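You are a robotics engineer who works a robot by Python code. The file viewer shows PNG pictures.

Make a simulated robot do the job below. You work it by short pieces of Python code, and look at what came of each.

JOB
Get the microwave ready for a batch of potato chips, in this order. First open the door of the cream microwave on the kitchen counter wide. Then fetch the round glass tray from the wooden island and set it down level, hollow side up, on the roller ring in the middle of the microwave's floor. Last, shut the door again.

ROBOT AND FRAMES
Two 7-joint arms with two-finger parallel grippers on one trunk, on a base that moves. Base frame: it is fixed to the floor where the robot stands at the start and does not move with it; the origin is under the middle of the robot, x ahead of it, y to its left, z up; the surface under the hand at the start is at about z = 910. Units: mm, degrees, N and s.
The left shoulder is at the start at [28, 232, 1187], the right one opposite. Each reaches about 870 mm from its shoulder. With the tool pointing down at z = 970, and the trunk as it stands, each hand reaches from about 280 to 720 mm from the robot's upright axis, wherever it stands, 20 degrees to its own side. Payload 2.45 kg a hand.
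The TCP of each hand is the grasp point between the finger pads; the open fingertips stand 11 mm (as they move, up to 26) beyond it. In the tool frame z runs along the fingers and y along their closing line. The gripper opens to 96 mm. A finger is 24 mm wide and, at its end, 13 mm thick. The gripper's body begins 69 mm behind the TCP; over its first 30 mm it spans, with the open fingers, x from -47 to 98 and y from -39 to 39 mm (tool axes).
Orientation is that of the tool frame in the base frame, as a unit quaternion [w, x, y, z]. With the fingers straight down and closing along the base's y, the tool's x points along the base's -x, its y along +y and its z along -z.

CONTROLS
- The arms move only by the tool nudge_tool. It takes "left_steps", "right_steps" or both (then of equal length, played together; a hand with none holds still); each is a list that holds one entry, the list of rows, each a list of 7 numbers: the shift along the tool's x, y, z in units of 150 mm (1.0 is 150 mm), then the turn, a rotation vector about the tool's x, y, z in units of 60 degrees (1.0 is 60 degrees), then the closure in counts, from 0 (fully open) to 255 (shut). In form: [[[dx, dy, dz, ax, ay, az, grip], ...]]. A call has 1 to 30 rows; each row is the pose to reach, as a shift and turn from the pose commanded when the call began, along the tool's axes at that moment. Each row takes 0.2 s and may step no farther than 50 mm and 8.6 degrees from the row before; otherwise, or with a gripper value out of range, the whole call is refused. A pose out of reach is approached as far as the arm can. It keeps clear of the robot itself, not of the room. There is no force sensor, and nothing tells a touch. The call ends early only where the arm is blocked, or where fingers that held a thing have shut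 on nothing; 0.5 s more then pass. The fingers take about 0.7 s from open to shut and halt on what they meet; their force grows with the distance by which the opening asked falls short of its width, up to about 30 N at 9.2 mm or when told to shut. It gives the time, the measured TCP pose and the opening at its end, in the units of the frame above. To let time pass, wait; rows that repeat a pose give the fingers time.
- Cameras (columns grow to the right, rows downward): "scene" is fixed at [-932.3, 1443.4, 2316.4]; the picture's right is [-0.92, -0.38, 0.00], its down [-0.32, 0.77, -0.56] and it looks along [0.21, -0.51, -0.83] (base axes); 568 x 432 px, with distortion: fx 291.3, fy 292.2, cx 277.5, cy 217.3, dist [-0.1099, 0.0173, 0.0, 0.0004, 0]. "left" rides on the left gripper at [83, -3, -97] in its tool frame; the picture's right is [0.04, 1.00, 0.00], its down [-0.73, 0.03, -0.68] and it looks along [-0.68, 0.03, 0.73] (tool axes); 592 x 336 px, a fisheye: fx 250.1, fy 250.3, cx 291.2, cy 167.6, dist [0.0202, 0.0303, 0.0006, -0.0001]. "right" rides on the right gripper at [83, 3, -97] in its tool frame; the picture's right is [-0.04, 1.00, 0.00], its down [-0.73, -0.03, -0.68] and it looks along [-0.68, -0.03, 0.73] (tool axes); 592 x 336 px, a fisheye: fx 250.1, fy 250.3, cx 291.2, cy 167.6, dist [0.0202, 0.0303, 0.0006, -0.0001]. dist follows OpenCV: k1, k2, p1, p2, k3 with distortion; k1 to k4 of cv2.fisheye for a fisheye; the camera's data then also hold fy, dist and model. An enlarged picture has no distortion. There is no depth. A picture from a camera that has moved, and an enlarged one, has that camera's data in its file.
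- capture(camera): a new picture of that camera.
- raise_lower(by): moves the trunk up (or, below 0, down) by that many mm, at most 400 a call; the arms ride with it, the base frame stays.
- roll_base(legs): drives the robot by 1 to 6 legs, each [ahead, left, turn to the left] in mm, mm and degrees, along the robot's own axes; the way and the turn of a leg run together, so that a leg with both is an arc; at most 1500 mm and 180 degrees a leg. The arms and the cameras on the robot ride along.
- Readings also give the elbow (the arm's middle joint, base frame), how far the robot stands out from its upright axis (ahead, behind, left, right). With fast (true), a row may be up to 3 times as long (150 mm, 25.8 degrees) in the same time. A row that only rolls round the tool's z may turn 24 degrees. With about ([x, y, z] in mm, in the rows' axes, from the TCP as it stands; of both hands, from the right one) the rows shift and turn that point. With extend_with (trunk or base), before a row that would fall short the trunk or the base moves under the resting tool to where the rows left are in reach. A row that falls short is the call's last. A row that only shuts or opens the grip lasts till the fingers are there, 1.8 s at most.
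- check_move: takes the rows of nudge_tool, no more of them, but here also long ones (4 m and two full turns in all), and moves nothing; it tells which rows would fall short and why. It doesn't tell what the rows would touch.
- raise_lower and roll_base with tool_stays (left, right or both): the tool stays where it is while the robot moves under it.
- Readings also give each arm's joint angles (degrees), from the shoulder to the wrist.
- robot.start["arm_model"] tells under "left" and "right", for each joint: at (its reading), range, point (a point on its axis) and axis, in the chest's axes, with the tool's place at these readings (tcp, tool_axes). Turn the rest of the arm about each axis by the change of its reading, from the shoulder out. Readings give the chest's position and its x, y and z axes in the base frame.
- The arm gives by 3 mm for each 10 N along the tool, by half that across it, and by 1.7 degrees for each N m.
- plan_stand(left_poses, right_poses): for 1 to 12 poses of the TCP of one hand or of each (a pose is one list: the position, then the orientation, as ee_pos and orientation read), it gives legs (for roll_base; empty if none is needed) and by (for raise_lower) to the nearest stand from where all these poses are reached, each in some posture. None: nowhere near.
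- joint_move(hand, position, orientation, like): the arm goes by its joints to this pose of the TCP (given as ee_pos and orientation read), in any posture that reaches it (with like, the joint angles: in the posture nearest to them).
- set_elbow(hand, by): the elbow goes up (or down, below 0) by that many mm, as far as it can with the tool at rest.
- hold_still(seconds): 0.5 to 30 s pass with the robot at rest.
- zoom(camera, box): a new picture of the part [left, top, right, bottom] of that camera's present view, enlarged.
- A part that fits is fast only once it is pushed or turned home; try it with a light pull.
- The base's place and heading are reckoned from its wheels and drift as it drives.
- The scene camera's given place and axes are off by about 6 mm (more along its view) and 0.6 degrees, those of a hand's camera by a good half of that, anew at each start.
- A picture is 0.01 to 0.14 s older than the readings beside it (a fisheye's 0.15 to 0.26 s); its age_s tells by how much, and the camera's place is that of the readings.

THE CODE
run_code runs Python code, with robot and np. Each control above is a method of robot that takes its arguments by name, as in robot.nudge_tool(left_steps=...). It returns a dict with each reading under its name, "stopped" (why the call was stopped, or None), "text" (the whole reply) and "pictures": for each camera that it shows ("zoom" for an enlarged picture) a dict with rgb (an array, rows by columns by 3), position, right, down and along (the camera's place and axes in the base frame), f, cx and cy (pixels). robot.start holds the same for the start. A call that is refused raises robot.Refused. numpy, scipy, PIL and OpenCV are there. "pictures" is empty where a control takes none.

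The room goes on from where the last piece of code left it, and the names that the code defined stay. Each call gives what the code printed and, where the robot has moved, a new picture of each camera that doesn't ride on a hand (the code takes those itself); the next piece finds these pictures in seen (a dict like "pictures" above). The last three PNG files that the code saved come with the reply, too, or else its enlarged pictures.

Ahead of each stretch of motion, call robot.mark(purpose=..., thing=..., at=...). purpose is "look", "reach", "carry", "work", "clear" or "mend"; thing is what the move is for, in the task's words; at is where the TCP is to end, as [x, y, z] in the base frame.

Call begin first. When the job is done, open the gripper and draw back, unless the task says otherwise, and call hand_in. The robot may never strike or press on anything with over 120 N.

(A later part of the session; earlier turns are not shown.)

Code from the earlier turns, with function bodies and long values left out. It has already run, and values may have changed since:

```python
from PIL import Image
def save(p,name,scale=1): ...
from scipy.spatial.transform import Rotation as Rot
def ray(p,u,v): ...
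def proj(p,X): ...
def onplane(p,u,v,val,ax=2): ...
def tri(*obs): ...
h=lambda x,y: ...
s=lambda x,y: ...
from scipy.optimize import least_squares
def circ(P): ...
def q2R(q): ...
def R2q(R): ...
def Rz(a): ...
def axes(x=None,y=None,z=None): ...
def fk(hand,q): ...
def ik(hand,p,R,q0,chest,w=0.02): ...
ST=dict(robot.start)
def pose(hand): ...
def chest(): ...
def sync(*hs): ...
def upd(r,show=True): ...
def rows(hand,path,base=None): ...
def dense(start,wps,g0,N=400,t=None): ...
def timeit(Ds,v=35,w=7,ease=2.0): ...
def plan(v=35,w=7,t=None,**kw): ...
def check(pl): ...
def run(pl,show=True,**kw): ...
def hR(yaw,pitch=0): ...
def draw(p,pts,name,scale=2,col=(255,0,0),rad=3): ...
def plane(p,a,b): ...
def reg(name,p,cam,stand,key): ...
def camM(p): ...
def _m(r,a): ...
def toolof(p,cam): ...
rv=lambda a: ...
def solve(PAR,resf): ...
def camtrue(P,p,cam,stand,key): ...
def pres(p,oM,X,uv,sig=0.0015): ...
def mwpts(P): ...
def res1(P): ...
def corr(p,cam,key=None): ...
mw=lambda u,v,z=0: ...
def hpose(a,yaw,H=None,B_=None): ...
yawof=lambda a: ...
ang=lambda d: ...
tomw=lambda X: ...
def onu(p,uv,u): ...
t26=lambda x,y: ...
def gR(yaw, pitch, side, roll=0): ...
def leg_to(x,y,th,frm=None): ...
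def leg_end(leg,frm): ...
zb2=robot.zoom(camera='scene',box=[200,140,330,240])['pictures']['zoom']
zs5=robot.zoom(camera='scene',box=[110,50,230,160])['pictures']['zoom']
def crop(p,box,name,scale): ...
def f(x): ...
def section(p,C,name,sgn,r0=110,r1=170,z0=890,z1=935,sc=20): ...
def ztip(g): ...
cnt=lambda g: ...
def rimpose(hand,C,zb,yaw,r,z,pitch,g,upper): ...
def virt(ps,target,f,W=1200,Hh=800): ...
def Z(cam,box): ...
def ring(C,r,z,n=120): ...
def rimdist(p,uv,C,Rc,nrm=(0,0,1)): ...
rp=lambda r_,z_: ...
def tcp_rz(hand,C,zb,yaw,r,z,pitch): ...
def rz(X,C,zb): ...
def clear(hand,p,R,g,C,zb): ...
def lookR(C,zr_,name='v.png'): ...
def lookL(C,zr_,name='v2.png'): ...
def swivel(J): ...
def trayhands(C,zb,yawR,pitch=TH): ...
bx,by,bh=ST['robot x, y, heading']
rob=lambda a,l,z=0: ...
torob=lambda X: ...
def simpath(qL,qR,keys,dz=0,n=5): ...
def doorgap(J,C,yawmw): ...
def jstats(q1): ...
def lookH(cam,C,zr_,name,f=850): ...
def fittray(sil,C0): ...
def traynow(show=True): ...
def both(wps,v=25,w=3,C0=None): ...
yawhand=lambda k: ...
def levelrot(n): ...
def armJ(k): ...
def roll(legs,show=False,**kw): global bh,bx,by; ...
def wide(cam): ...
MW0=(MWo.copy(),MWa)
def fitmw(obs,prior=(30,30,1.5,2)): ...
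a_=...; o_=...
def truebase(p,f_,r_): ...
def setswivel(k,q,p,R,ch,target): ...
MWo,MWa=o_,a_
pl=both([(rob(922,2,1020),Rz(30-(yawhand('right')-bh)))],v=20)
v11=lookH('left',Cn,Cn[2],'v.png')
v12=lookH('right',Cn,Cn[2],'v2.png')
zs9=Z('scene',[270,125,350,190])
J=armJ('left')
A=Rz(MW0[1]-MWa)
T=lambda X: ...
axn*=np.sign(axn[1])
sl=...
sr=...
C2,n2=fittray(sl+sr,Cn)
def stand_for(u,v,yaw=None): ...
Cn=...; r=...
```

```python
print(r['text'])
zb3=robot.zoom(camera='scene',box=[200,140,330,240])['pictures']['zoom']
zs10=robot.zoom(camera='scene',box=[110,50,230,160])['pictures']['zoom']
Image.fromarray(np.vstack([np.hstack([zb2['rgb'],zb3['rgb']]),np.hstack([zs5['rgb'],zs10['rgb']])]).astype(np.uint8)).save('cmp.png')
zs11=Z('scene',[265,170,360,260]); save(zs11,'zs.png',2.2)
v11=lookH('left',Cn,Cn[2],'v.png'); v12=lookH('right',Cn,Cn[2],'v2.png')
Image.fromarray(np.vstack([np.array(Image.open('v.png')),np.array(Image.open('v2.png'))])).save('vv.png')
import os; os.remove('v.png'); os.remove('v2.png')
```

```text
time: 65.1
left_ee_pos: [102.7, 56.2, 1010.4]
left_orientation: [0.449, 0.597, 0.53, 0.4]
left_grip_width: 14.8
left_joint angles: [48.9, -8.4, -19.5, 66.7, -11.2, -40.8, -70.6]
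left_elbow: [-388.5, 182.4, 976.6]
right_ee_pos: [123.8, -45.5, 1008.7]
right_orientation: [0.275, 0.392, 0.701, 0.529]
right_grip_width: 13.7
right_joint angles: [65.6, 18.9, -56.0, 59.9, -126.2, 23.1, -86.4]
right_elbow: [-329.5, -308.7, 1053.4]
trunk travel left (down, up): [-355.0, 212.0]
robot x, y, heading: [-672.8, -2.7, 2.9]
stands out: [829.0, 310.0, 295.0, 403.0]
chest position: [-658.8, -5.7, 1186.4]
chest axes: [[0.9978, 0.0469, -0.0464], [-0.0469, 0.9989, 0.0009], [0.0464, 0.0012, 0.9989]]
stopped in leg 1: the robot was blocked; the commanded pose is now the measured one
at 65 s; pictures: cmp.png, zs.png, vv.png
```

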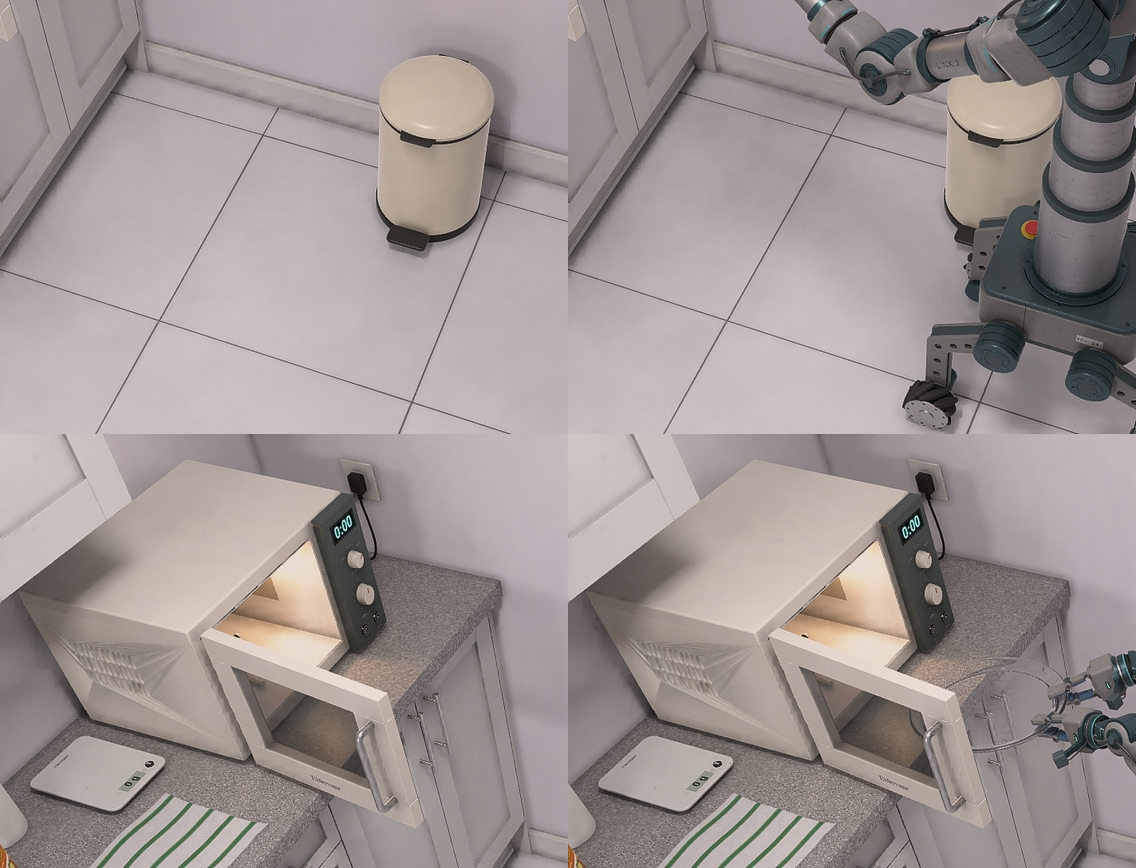

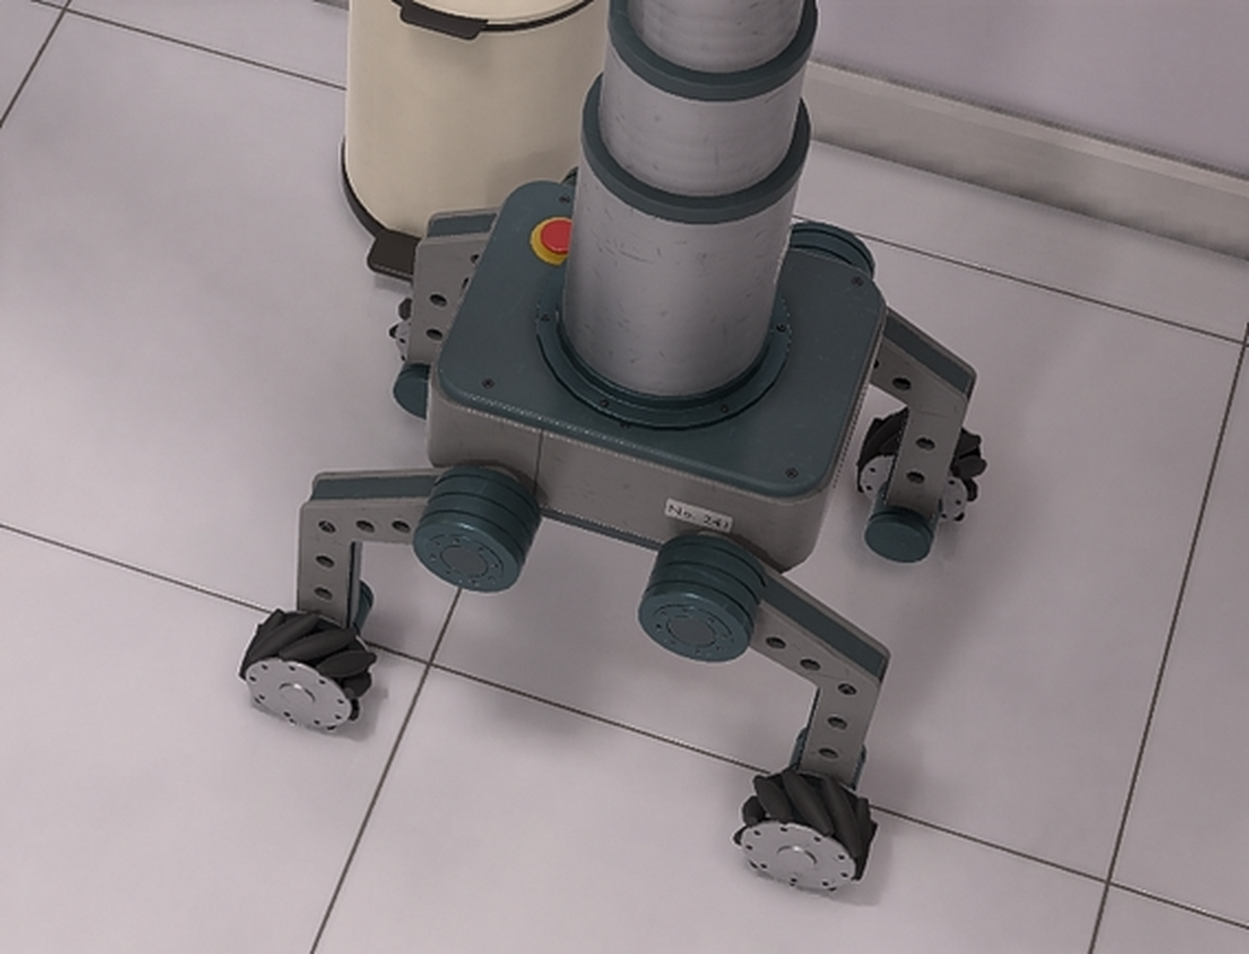

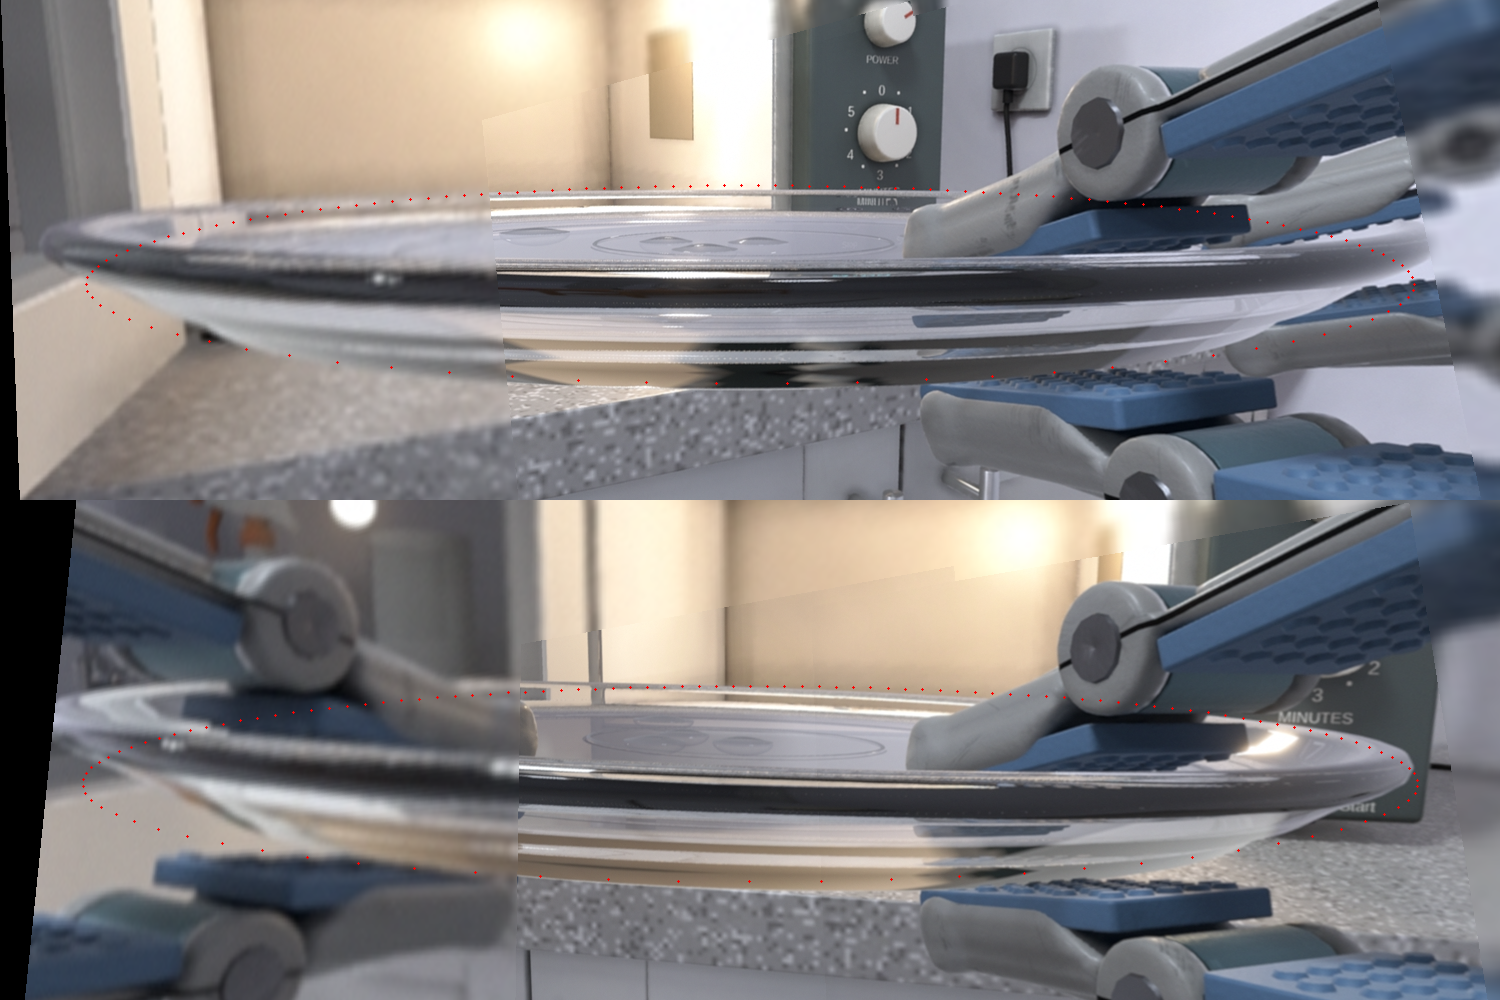

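```python
s22=lambda x,y:(x*2/2.2,y*2/2.2)
tb=truebase(zs11,s22(297,695),s22(796,859)); print('true base by scene',tb)
A=Rz(MW0[1]-MWa); print('by odometry+fit',A.apply(np.array([bx,by,0])-MWo)+MW0[0],bh+MW0[1]-MWa)
print('front right wheel centre',tb[0]+Rz(tb[1]).apply([219,-205,0]))
def doorgap(J,C,yawmw):
    # elbow as a drum (r 52, half-width 56), links as capsules
    axn=np.cross(J[3]-J[1],J[5]-J[3]); axn/=np.linalg.norm(axn); e1=np.cross(axn,[0,0,1]); e1/=np.linalg.norm(e1); e2=np.cross(axn,e1)
    pts=[(J[3]+s*axn*48+52*(np.cos(t)*e1+np.sin(t)*e2),0) for s in (-1,-.5,0,.5,1) for t in np.linspace(0,6.28,24)]+[(J[3]+s*axn*45,15) for s in (-1,1)]
    au=(J[2]-J[1])/np.linalg.norm(J[2]-J[1]); pts+=[(J[1]+au*s,66 if s<130 else 54) for s in np.linspace(0,320,17)]
    ax=(J[5]-J[4])/np.linalg.norm(J[5]-J[4]); pts+=[(J[5]-ax*s,48 if s<90 else 38 if s<180 else 52) for s in np.linspace(0,310,25)]
    X=Rz(-yawmw).apply(np.array([p for p,_ in pts])-np.r_[C[:2],0])+[206,0,0]; rad=np.array([r_ for _,r_ in pts])
    s=np.clip(-X[:,0]*np.cos(.128)+(X[:,1]-182)*np.sin(.128),0,405); t=np.clip(X[:,0]*np.sin(.128)+(X[:,1]-182)*np.cos(.128),0,27)
    Y=np.stack([-s*np.cos(.128)+t*np.sin(.128),182+s*np.sin(.128)+t*np.cos(.128),np.clip(X[:,2],923,1213)],1)
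    return round(float((np.linalg.norm(X-Y,axis=1)-rad).min()))
HUB0=MW0[0]+Rz(MW0[1]).apply([206,-210.5,0])
for hd in (0.2,5):
 for xr in (-100,-130,-165,-200):
  for dz in (0,-100,-180,-260):
    yr=24+219*np.sin(np.radians(hd)); rel=Rz(-hd).apply(HUB0-[xr,yr,0]); C=rob(rel[0],rel[1]); ymw=bh+1.9-hd
    Hh=trayhands(C,980,ymw+30.5); ch=(chest()[0]+[0,0,dz],chest()[1])
    gs=[]
    for s_ in (5,10,15):
        qL,JL=setswivel('left',np.array(ST['left_joint angles']),*Hh['left'],ch,s_); gs.append(doorgap(JL,C,ymw))
    qR,eR,JR=ik('right',*Hh['right'],np.array(ST['right_joint angles']),ch)
    print(hd,xr,dz,rel[:2].round(),'gaps',gs,'elbow z',JL[3][2].round(),'L',qL.round(),'R',qR.round(),round(eR,1))
```

```text
true base by scene (array([-662.783,  -17.69 ,   50.   ]), np.float64(1.3781217250773703))
by odometry+fit [-665.092   -9.557    0.   ] 2.2710389160960727
front right wheel centre [-438.916 -217.363   50.   ]
0.2 -100 0 [855.   1.] gaps [-9, -17, -30] elbow z 925.0 L [ 38.  -3. -29.  84. -19. -46. -58.] R [  53.   24.  -49.   77. -139.   24.  -81.] 0.0
0.2 -100 -100 [855.   1.] gaps [9, -3, -14] elbow z 859.0 L [ 46.  -4. -26.  89. -13. -58. -65.] R [  62.   26.  -49.   83. -137.   34.  -75.] 0.0
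0.2 -100 -180 [855.   1.] gaps [27, 18, 10] elbow z 820.0 L [ 55.  -6. -24.  89.  -9. -67. -69.] R [  71.   27.  -50.   83. -132.   40.  -73.] 0.0
0.2 -100 -260 [855.   1.] gaps [54, 49, 40] elbow z 794.0 L [ 64.  -9. -21.  86.  -7. -73. -71.] R [  81.   26.  -51.   80. -127.   46.  -74.] 0.0
0.2 -130 0 [885.   1.] gaps [-3, -15, -26] elbow z 943.0 L [ 42.  -4. -27.  75. -19. -42. -58.] R [  59.   22.  -54.   67. -130.   19.  -86.] 0.0
0.2 -130 -100 [885.   1.] gaps [13, 1, -9] elbow z 877.0 L [ 50.  -5. -25.  81. -12. -54. -65.] R [  67.   24.  -52.   73. -131.   30.  -81.] 0.0
0.2 -130 -180 [885.   1.] gaps [33, 24, 16] elbow z 838.0 L [ 58.  -7. -23.  81.  -9. -62. -69.] R [  75.   24.  -52.   74. -127.   37.  -79.] 0.0
0.2 -130 -260 [885.   1.] gaps [59, 49, 38] elbow z 811.0 L [ 68.  -9. -20.  78.  -6. -68. -71.] R [  83.   22.  -52.   71. -122.   43.  -81.] 0.0
0.2 -165 0 [920.   1.] gaps [4, -9, -17] elbow z 969.0 L [ 48.  -6. -26.  64. -19. -36. -57.] R [  65.   18.  -58.   54. -109.   15. -106.] 0.0
0.2 -165 -100 [920.   1.] gaps [16, 3, -9] elbow z 902.0 L [ 55.  -6. -24.  70. -12. -48. -65.] R [  72.   20.  -55.   61. -119.   25.  -92.] 0.0
0.2 -165 -180 [920.   1.] gaps [27, 16, 5] elbow z 863.0 L [ 62.  -8. -22.  71.  -8. -56. -68.] R [  78.   19.  -53.   61. -119.   33.  -90.] 0.0
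0.2 -165 -260 [920.   1.] gaps [49, 39, 30] elbow z 835.0 L [ 72.  -9. -19.  67.  -5. -61. -71.] R [  86.   17.  -51.   57. -116.   39.  -91.] 0.0
0.2 -200 0 [955.   0.] gaps [14, 5, -5] elbow z 1004.0 L [ 55.  -8. -24.  50. -20. -30. -54.] R [  66.    5.  -35.   33.  -95.   23. -144.] 0.1
0.2 -200 -100 [955.   0.] gaps [12, 1, -9] elbow z 934.0 L [ 61.  -8. -22.  58. -11. -41. -64.] R [  74.   11.  -49.   44. -106.   26. -114.] 0.0
0.2 -200 -180 [955.   0.] gaps [27, 15, 4] elbow z 894.0 L [ 68.  -9. -20.  58.  -8. -49. -68.] R [  81.   12.  -49.   45. -109.   32. -107.] 0.0
0.2 -200 -260 [955.   0.] gaps [31, 24, 17] elbow z 868.0 L [ 77. -10. -18.  54.  -5. -53. -71.] R [  90.    9.  -47.   39. -109.   38. -108.] 0.0
5 -100 0 [850. -89.] gaps [-15, -20, -36] elbow z 941.0 L [ 41.  -8. -33.  76. -21. -44. -55.] R [  49.   32.  -44.   83. -140.   25.  -78.] 0.0
5 -100 -100 [850. -89.] gaps [4, -7, -16] elbow z 875.0 L [ 49. -10. -30.  82. -15. -55. -63.] R [  59.   35.  -46.   89. -137.   35.  -73.] 0.0
5 -100 -180 [850. -89.] gaps [24, 16, 10] elbow z 836.0 L [ 57. -13. -27.  82. -11. -63. -67.] R [  69.   36.  -47.   89. -132.   41.  -72.] 0.0
5 -100 -260 [850. -89.] gaps [52, 45, 34] elbow z 809.0 L [ 67. -15. -23.  79.  -8. -69. -70.] R [  79.   35.  -48.   86. -126.   47.  -73.] 0.0
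5 -130 0 [880. -92.] gaps [-9, -15, -30] elbow z 962.0 L [ 46. -10. -31.  67. -22. -39. -54.] R [  55.   31.  -50.   74. -133.   20.  -83.] 0.0
5 -130 -100 [880. -92.] gaps [6, -5, -16] elbow z 895.0 L [ 53. -12. -29.  73. -14. -51. -63.] R [  63.   33.  -49.   80. -131.   31.  -78.] 0.0
5 -130 -180 [880. -92.] gaps [24, 13, 5] elbow z 856.0 L [ 61. -13. -26.  74. -10. -58. -67.] R [  72.   33.  -50.   81. -127.   38.  -77.] 0.0
5 -130 -260 [880. -92.] gaps [50, 41, 31] elbow z 829.0 L [ 70. -16. -22.  70.  -8. -64. -70.] R [  81.   32.  -50.   77. -122.   44.  -79.] 0.0
5 -165 0 [915. -95.] gaps [0, -9, -19] elbow z 994.0 L [ 52. -13. -29.  54. -23. -33. -52.] R [  63.   28.  -59.   62. -117.   14.  -94.] 0.0
5 -165 -100 [915. -95.] gaps [1, -11, -15] elbow z 925.0 L [ 58. -13. -27.  61. -14. -44. -62.] R [  68.   29.  -53.   69. -122.   27.  -87.] 0.0
5 -165 -180 [915. -95.] gaps [14, 6, 1] elbow z 885.0 L [ 66. -15. -24.  62. -10. -51. -66.] R [  75.   29.  -51.   69. -120.   34.  -86.] 0.0
5 -165 -260 [915. -95.] gaps [27, 19, 11] elbow z 859.0 L [ 75. -17. -20.  58.  -7. -56. -69.] R [  84.   27.  -50.   66. -117.   41.  -87.] 0.0
5 -200 0 [950. -98.] gaps [12, 6, -1] elbow z 1043.0 L [ 62. -16. -26.  35. -28. -24. -46.] R [  62.   18.  -43.   47.  -99.   20. -127.] 0.1
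5 -200 -100 [950. -98.] gaps [7, -1, -8] elbow z 965.0 L [ 66. -16. -24.  46. -15. -36. -60.] R [  72.   23.  -51.   55. -109.   25. -104.] 0.0
5 -200 -180 [950. -98.] gaps [9, 1, -7] elbow z 925.0 L [ 73. -17. -22.  46. -10. -43. -65.] R [  79.   23.  -50.   55. -112.   33. -100.] 0.0
5 -200 -260 [950. -98.] gaps [19, 10, 2] elbow z 902.0 L [ 83. -18. -18.  41.  -7. -47. -69.] R [  87.   21.  -48.   51. -111.   39. -100.] 0.0
at 65 s; pictures: none, as the robot has not moved
```

```python
sl=[(v11,(38,246)),(v11,(750,308)),(v11,(520,306)),(v11,(1000,304)),(v11,(1300,283)),(v11,(200,290)),(v11,(620,191)),(v11,(780,190))]
sr=[(v12,(1413,270)),(v12,(750,309)),(v12,(560,301)),(v12,(1000,315)),(v12,(1300,307)),(v12,(200,271)),(v12,(600,182)),(v12,(850,187))]
C2,n2=fittray(sl+sr,Cn); print('tcp radii',[np.linalg.norm((pose(k)[0]-C2)[:2]).round(1) for k in ('left','right')],'slip',C2-Cn)
INH={k:(pose(k)[1].inv().apply(C2-pose(k)[0]),pose(k)[1].inv().apply(n2)) for k in ('left','right')}
def tipup(pl,deg,dz=0,n=3):
    ax=Rz(bh+10).apply([0,-1,0])
    return {k:[(p+[0,0,dz*min(1,(i+1)/n)],Rot.from_rotvec(ax*np.radians(deg)*min(1,(i+1)/n))*R,g) for i,(p,R,g) in enumerate(v)] for k,v in pl.items()}
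sync(); Cn,nn=traynow(); print(yawhand('right')-bh)
robot.mark(purpose='mend',thing='round glass tray',at=(pose('right')[0]+[-40,0,5]).tolist())
pl=tipup(both([(rob(882,0,1022),Rz(32-(yawhand('right')-bh))*levelrot(nn))],v=14,w=1.5),1.4,2); check(pl)
r=run(pl,False); Cn,nn=traynow(); print(swivel(armJ('left')))
if not r['stopped']:
    r=upd(robot.raise_lower(by=-130,tool_stays='both')); Cn,nn=traynow(); print(swivel(armJ('left')),swivel(armJ('right')))
def look2():
    global v11,v12
    C=traynow(False)[0]; v11=lookH('left',C,C[2],'v.png'); v12=lookH('right',C,C[2],'v2.png')
look2()
```

```text
[ 247.213   40.738 1010.311] tilt deg [ 2.721 -1.134] [-0.   0.2  0.2  0.4  0.4  0.3 -0.6 -0.6 -0.  -0.6 -0.7 -0.2  0.6 -0.6  0.   1.2]
tcp radii [np.float64(145.3), np.float64(150.6)] slip [-0.429  3.674  4.013]
tray [[247.2, 40.7, 1010.3], [247.2, 40.7, 1010.3]] tilt [[2.72, -1.13], [2.72, -1.13]] grips 14.8 13.7
30.418418949641612
every row is in reach
left dev [-2.8 -1.  -0.4] [-0.1   1.13 -0.08]
right dev [-4.2 -0.6 -0.5] [-0.48  1.03 -0.5 ]
tray [[205.3, 40.7, 1024.1], [204.6, 40.2, 1023.9]] tilt [[-0.23, -0.21], [-0.33, 0.17]] grips 14.3 13.3
(6, 186)
time: 69.4
left_ee_pos: [61.1, 53.2, 1019.0]
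left_orientation: [0.461, 0.576, 0.53, 0.419]
left_grip_width: 14.3
left_joint angles: [57.2, -11.1, -18.5, 89.6, -12.1, -63.2, -74.8]
left_elbow: [-363.4, 166.5, 854.1]
right_ee_pos: [84.8, -47.8, 1018.4]
right_orientation: [0.295, 0.366, 0.702, 0.536]
right_grip_width: 13.3
right_joint angles: [74.9, 25.7, -47.3, 84.8, -136.2, 43.2, -74.4]
right_elbow: [-308.3, -350.7, 944.8]
trunk travel left (down, up): [-225.0, 342.0]
robot x, y, heading: [-672.8, -2.7, 2.9]
stands out: [789.0, 310.0, 297.0, 444.0]
chest position: [-634.4, -4.0, 1057.7]
chest axes: [[0.9856, 0.0465, -0.1623], [-0.0469, 0.9989, 0.0013], [0.1622, 0.0064, 0.9867]]
tray [[205.8, 42.1, 1026.6], [206.2, 41.0, 1025.6]] tilt [[-0.25, -0.35], [-0.73, 0.1]] grips 14.3 13.3
(7, 211) (-52, 200)
at 69 s; pictures: scene, v.png, v2.png
```

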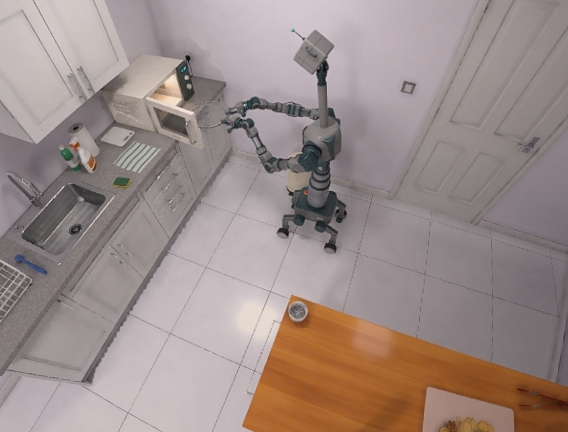

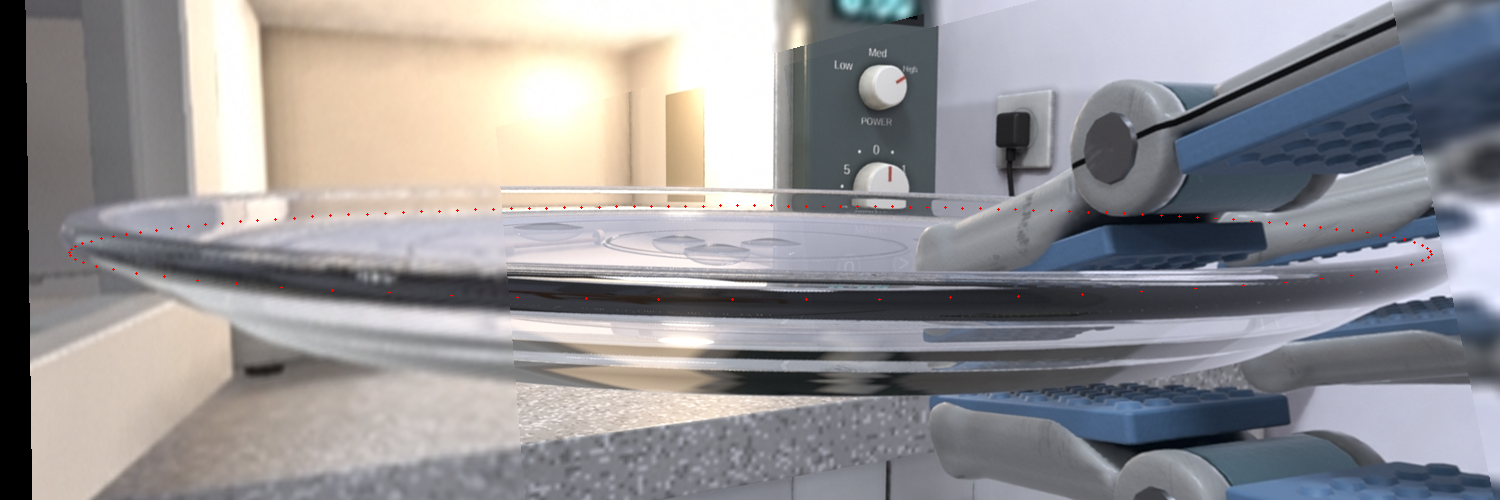

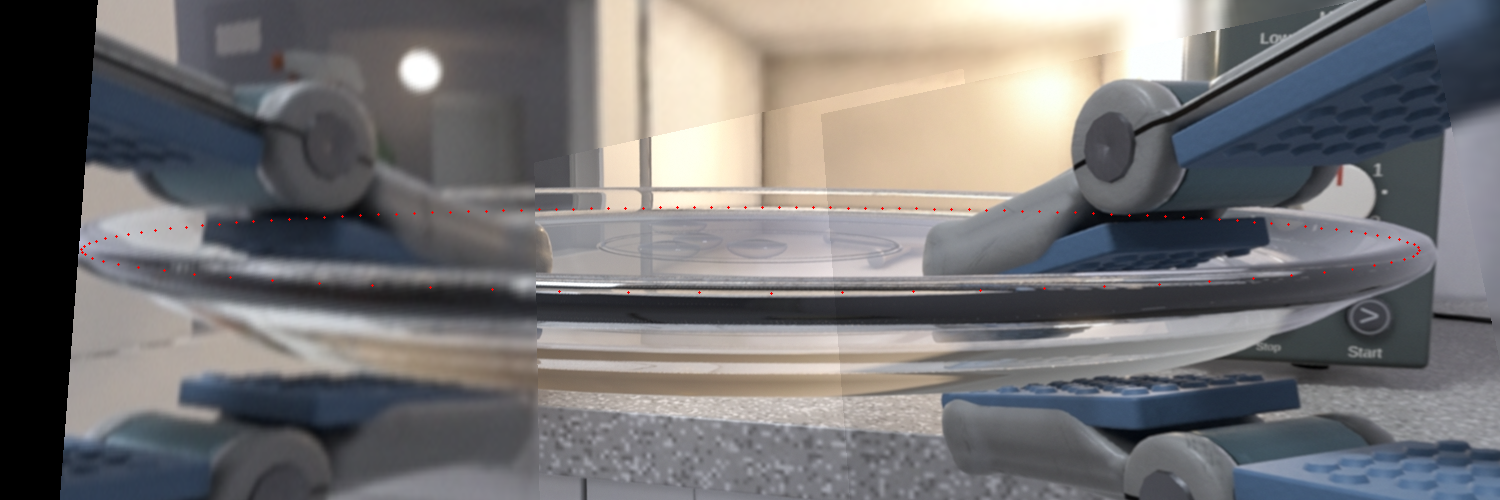

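```python
def refit(sl,sr):
    global INH
    Cn=traynow(False)[0]; C2,n2=fittray(sl+sr,Cn)
    INH={k:(pose(k)[1].inv().apply(C2-pose(k)[0]),pose(k)[1].inv().apply(n2)) for k in ('left','right')}
    for k in INH:
        c,n=INH[k]; e=-c-n*(-c@n); rr_=np.linalg.norm(e); e/=rr_; Bq=c+e*136-n*17.4
        print(k,'tcp r',rr_.round(1),'rel pitch',np.degrees(np.arcsin(-n[2])).round(1),'foot on pad at',Bq.round(1))
    return C2,n2
Cn,nn=refit([(v11,(60,231)),(v11,(750,320)),(v11,(530,316)),(v11,(1000,318)),(v11,(1300,301)),(v11,(200,285)),(v11,(560,185)),(v11,(780,187))],
 [(v12,(1438,250)),(v12,(76,240)),(v12,(750,323)),(v12,(560,319)),(v12,(1000,322)),(v12,(1300,302)),(v12,(200,292)),(v12,(600,187)),(v12,(850,188))])
J=armJ('left'); print([ (dz,doorgap(J+[0,0,dz],Cn,bh+1.8)) for dz in (0,-20,-45)])
def chest_at(dz):
    cp,cR=chest(); a=-dz/130*6.7; return cp+[0,0,dz]+Rz(bh).apply([-dz/130*24,0,0]),(Rot.from_rotvec(Rz(bh).apply([0,np.radians(a),0])).as_matrix()@cR)
for dz in (-60,-100,-130):
    q,Jn=setswivel('left',np.array(ST['left_joint angles']),*pose('left'),chest_at(dz),8); qR,e,JR=ik('right',*pose('right'),np.array(ST['right_joint angles']),chest_at(dz))
    print(dz,q.round(),Jn[3].round(),[doorgap(Jn+[0,0,d],Cn,bh+1.8) for d in (0,-45)],qR.round(),torob(JR[3]).round())
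```

```text
[ 207.455   40.583 1029.213] tilt deg [-1.49  -0.572] [-0.1  0.   0.5 -0.2 -0.5  0.2  0.1  0.4 -0.1  0.1 -0.1 -0.2  0.2  0.5 -0.2  0.2 -0.5]
left tcp r 147.1 rel pitch 14.4 foot on pad at [ 0.2 -7.8 13.5]
right tcp r 151.4 rel pitch 16.2 foot on pad at [ 0.6 -5.9 17.8]
[(0, 0), (-20, 11), (-45, 27)]
-60 [ 67. -12. -18.  90. -10. -70. -75.] [-327.  164.  826.] [10, 43] [  83.   25.  -46.   85. -133.   49.  -74.] [ 372. -363.  911.]
-100 [ 73. -13. -17.  90. -10. -74. -77.] [-308.  159.  810.] [22, 53] [  89.   25.  -44.   85. -132.   53.  -74.] [ 385. -360.  891.]
-130 [ 79. -14. -15.  89. -10. -77. -77.] [-295.  155.  800.] [34, 63] [  94.   24.  -43.   85. -130.   56.  -74.] [ 395. -357.  878.]
at 69 s; pictures: none, as the robot has not moved
```

```python
r=upd(robot.raise_lower(by=-115,tool_stays='both'),False); Cn,nn=traynow(); print(r['stopped'],swivel(armJ('left')),ST['left_elbow'],ST['stands out'])
# true pose now about (-664,-14.5,1.7); wanted: y=+30, heading 0.1
TB=np.array([-664,-14.5,1.7])
robot.mark(purpose='carry',thing='round glass tray',at=mw(77,-285,975).tolist())
if not r['stopped']:
    l1=leg_to(-640,27,0.5,list(TB)); l2=leg_to(-470,28,0.1,[-640,27,0.5]); print(l1,l2)
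    r=roll([l1,l2]); Cn,nn=traynow(); print(tomw(Cn),r['time'])
```

```text
tray [[207.4, 40.4, 1028.7], [207.3, 40.4, 1028.5]] tilt [[-1.49, -0.57], [-1.45, -0.49]] grips 14.3 13.3
None (6, 221) [-295.5, 150.3, 799.6] [789.0, 309.0, 299.0, 443.0]
[24.79272408576041, 41.0323633817033, -1.2] [170.00325088536124, 0.10987266403347833, -0.4]
base [-482.2, 39.1, 1.4] stopped None None
tray [[403.8, 68.5, 1025.2], [404.4, 70.3, 1025.5]] tilt [[-1.32, -0.58], [-1.28, -0.4]] grips 14.3 13.3
[-135.4 -177.  1025.4] 74.1
at 74 s; pictures: scene
```

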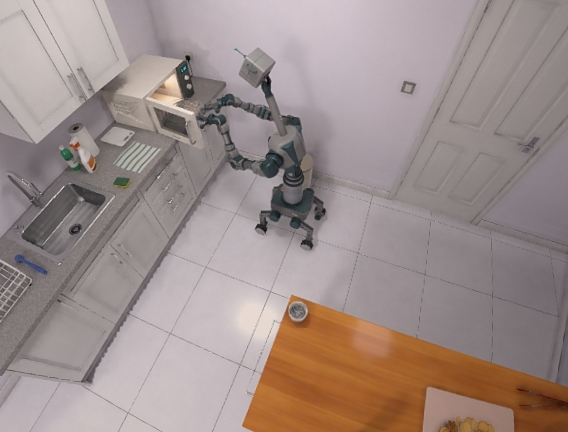

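```python
def wide(cam): return [Z(cam,[440,30,592,200]),Z(cam,[200,0,520,200]),Z(cam,[240,0,500,60])]
def cav(): return np.array([mw(27,-28,956),mw(27,-393,956),mw(27,-28,1183),mw(27,-393,1183),mw(385,-28,1183),mw(385,-393,1183),mw(0,-424.7,1193.4),mw(0,-424.7,1156.1)])
va=virt(wide('right'),mw(27,-210,1090),900,1300,700); vb=virt(wide('left'),mw(27,-210,1090),900,1300,700)
draw(va,cav(),'v.png',1,rad=2); draw(vb,cav(),'v2.png',1,rad=2)
zs12=Z('scene',[240,165,335,255]); save(zs12,'zs.png',2)
```

```text
at 74 s; pictures: v.png, v2.png, zs.png
```

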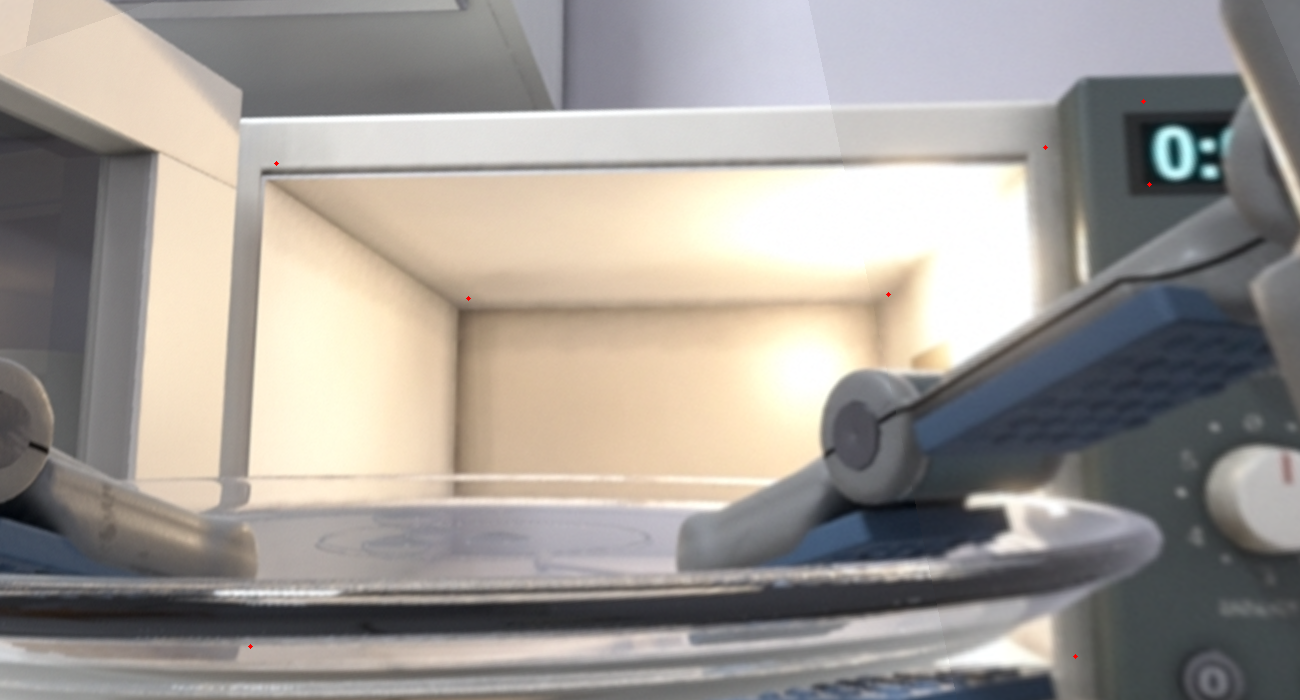

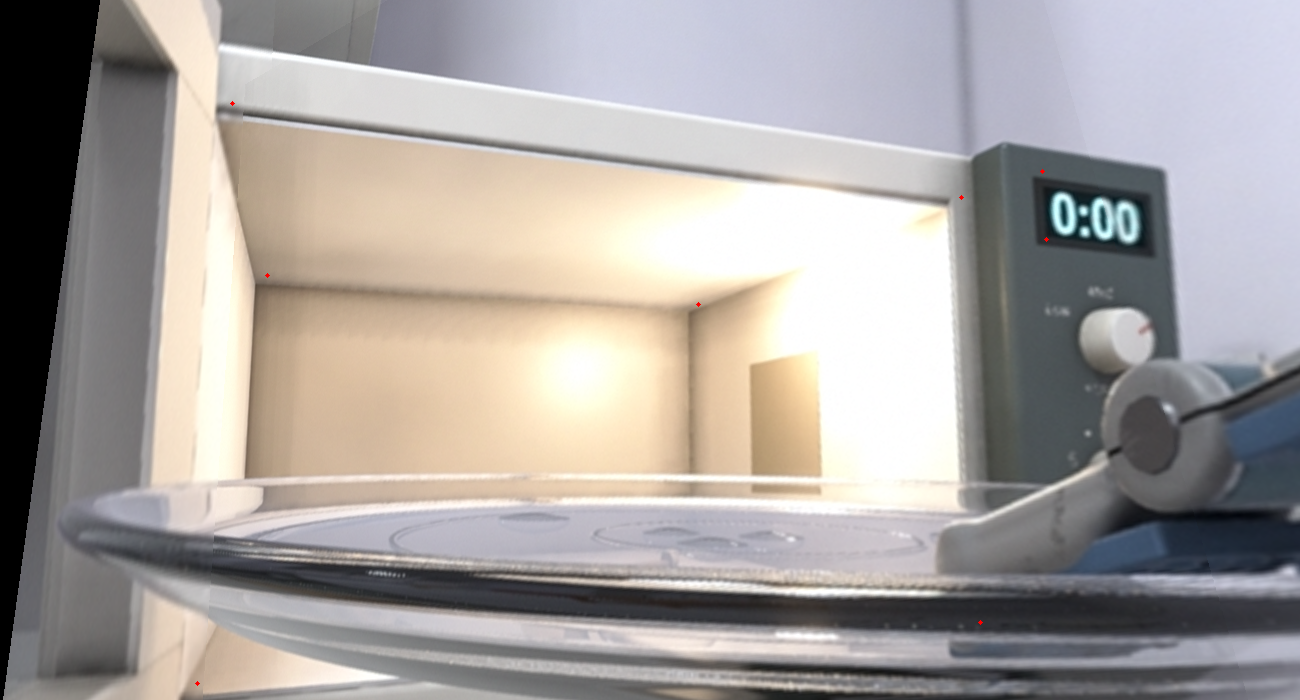

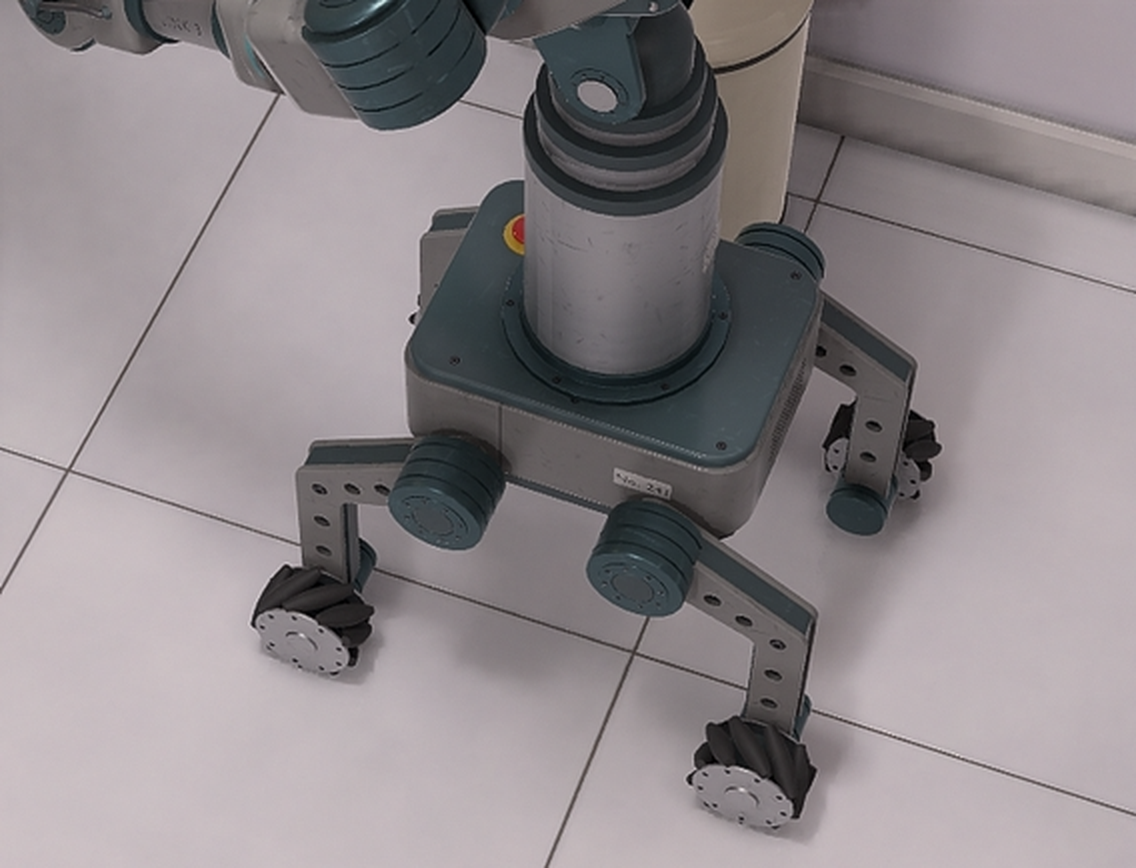

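```python
def fitmw(obs,prior=(30,30,1.5,4,.5)):
    ax=Rz(bh).apply([0,1,0])
    def f(x):
        out=[]
        for p,uv,L in obs:
            X=MWo+[x[0],x[1],x[3]]+Rz(MWa+x[2]).apply(L); X=p['position']+Rot.from_rotvec(ax*np.radians(x[4])).apply(X-p['position']); out+=list((proj(p,X)[0]-uv)/p['f']/.002)
        return np.r_[out,x/np.array(prior)]
    rr=least_squares(f,[1,1,.1,.1,.1]); sd=np.sqrt(np.diag(np.linalg.inv(rr.jac.T@rr.jac))); print('shift',rr.x.round(2),'sd',sd.round(2),rr.fun.round(1)); return MWo+[rr.x[0],rr.x[1],0],MWa+rr.x[2]
o_,a_=fitmw([(va,(263,175),(27,-28,1183)),(va,(1027,160),(27,-393,1183)),(va,(459,309),(385,-28,1183)),(va,(878,305),(385,-393,1183)),(va,(1125,114),(0,-424.7,1193.4)),(va,(1131,195),(0,-424.7,1156.1)),
 (vb,(948,206),(27,-393,1183)),(vb,(690,311),(385,-393,1183)),(vb,(256,283),(385,-28,1183)),(vb,(1033,177),(0,-424.7,1193.4)),(vb,(1038,245),(0,-424.7,1156.1))])
MWo,MWa=o_,a_
A=Rz(MW0[1]-MWa); print('true base by hands',A.apply(np.array([bx,by,0])-MWo)+MW0[0],bh+MW0[1]-MWa)
print('true base by scene',truebase(zs12,(299,643),(742,799)))
print(tomw(Cn),MWa,'phi right',yawhand('right')-MWa,'left',yawhand('left')-MWa)
```

```text
shift [-1.02  7.46 -0.01 -1.69  0.5 ] sd [0.89 0.61 0.14 1.09 0.13] [-1.  -0.5  1.1 -0.6  0.3 -0.7  1.1 -0.9  0.  -0.7  0.1  0.7  0.9 -0.6 -0.   0.8 -0.2  0.8 -1.1  0.6 -1.5  0.8 -0.   0.2 -0.  -0.4  1. ]
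true base by hands [-473.082   22.577    0.   ] 0.7766491481158702
true base by scene (array([-466.985,   26.762,   50.   ]), np.float64(0.20029940535635146))
[-134.7 -184.5 1025.4] 2.5233508518841297 phi right 30.008038774499102 left -8.85342351546509
at 74 s; pictures: none, as the robot has not moved
```

```python
sync(); Cn,nn=traynow(False)
pl=tipup(both([(Cn+Rz(bh).apply([0,-20,1007-Cn[2]]),Rz(.3)*levelrot(nn))],v=12,w=1.5),1.2,1); check(pl)
r=run(pl,False); Cn,nn=traynow(); print(tomw(Cn),swivel(armJ('left')),'gap at end',doorgap(armJ('left'),Cn,MWa))
if not r['stopped'] and doorgap(armJ('left'),Cn,MWa)>20:
    s_=stand_for(110,-209.5,bh); print(leg_to(*s_))
    r=roll([leg_to(*s_)]); Cn,nn=traynow(); print(tomw(Cn),r['time'])
```

```text
every row is in reach
left dev [-0.5  0.6 -0.8] [ 0.09  0.81 -0.16]
right dev [-1.  -0.6 -0.3] [-0.06  0.45 -0.13]
tray [[403.7, 48.6, 1007.9], [404.0, 49.5, 1009.7]] tilt [[-0.38, -0.42], [-0.71, -0.08]] grips 14.3 13.3
[-135.9 -204.8 1008.8] (15, 218) gap at end 21
[246.10147350620156, 0.14428703895909417, 0.0]
base [-235.0, 49.5, 1.7] stopped None None
tray [[651.2, 57.1, 1007.0], [651.2, 58.4, 1009.4]] tilt [[-0.28, -0.46], [-0.52, -0.11]] grips 14.3 13.3
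[ 111.7 -207.  1008.2] 77.6
at 78 s; pictures: scene
```

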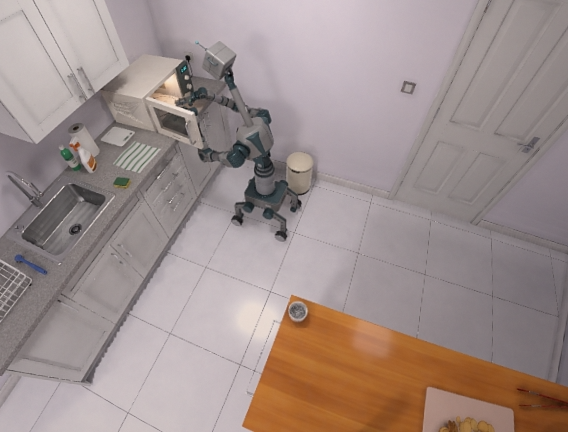

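```python
def wide(cam): return [Z(cam,[440,30,592,200]),Z(cam,[200,0,560,250]),Z(cam,[240,0,500,60]),Z(cam,[230,0,370,110]),Z(cam,[230,80,370,230])]
def spider(): return np.array([mw(206,-210.5,964),mw(96,-191.5,970),mw(244,-315,970),mw(278,-125.5,970),mw(385,-28,956),mw(385,-393,956)])
wr,wl=wide('right'),wide('left')
va=virt(wr,mw(206,-230,1090),560,1400,900); vb=virt(wl,mw(206,-210,1090),560,1400,900)
draw(va,np.vstack([cav(),spider()]),'v.png',1,rad=2); draw(vb,np.vstack([cav(),spider()]),'v2.png',1,rad=2)
save(Z('scene',[140,70,240,175]),'zs.png',2)
```

```text
at 78 s; pictures: v.png, v2.png, zs.png
```

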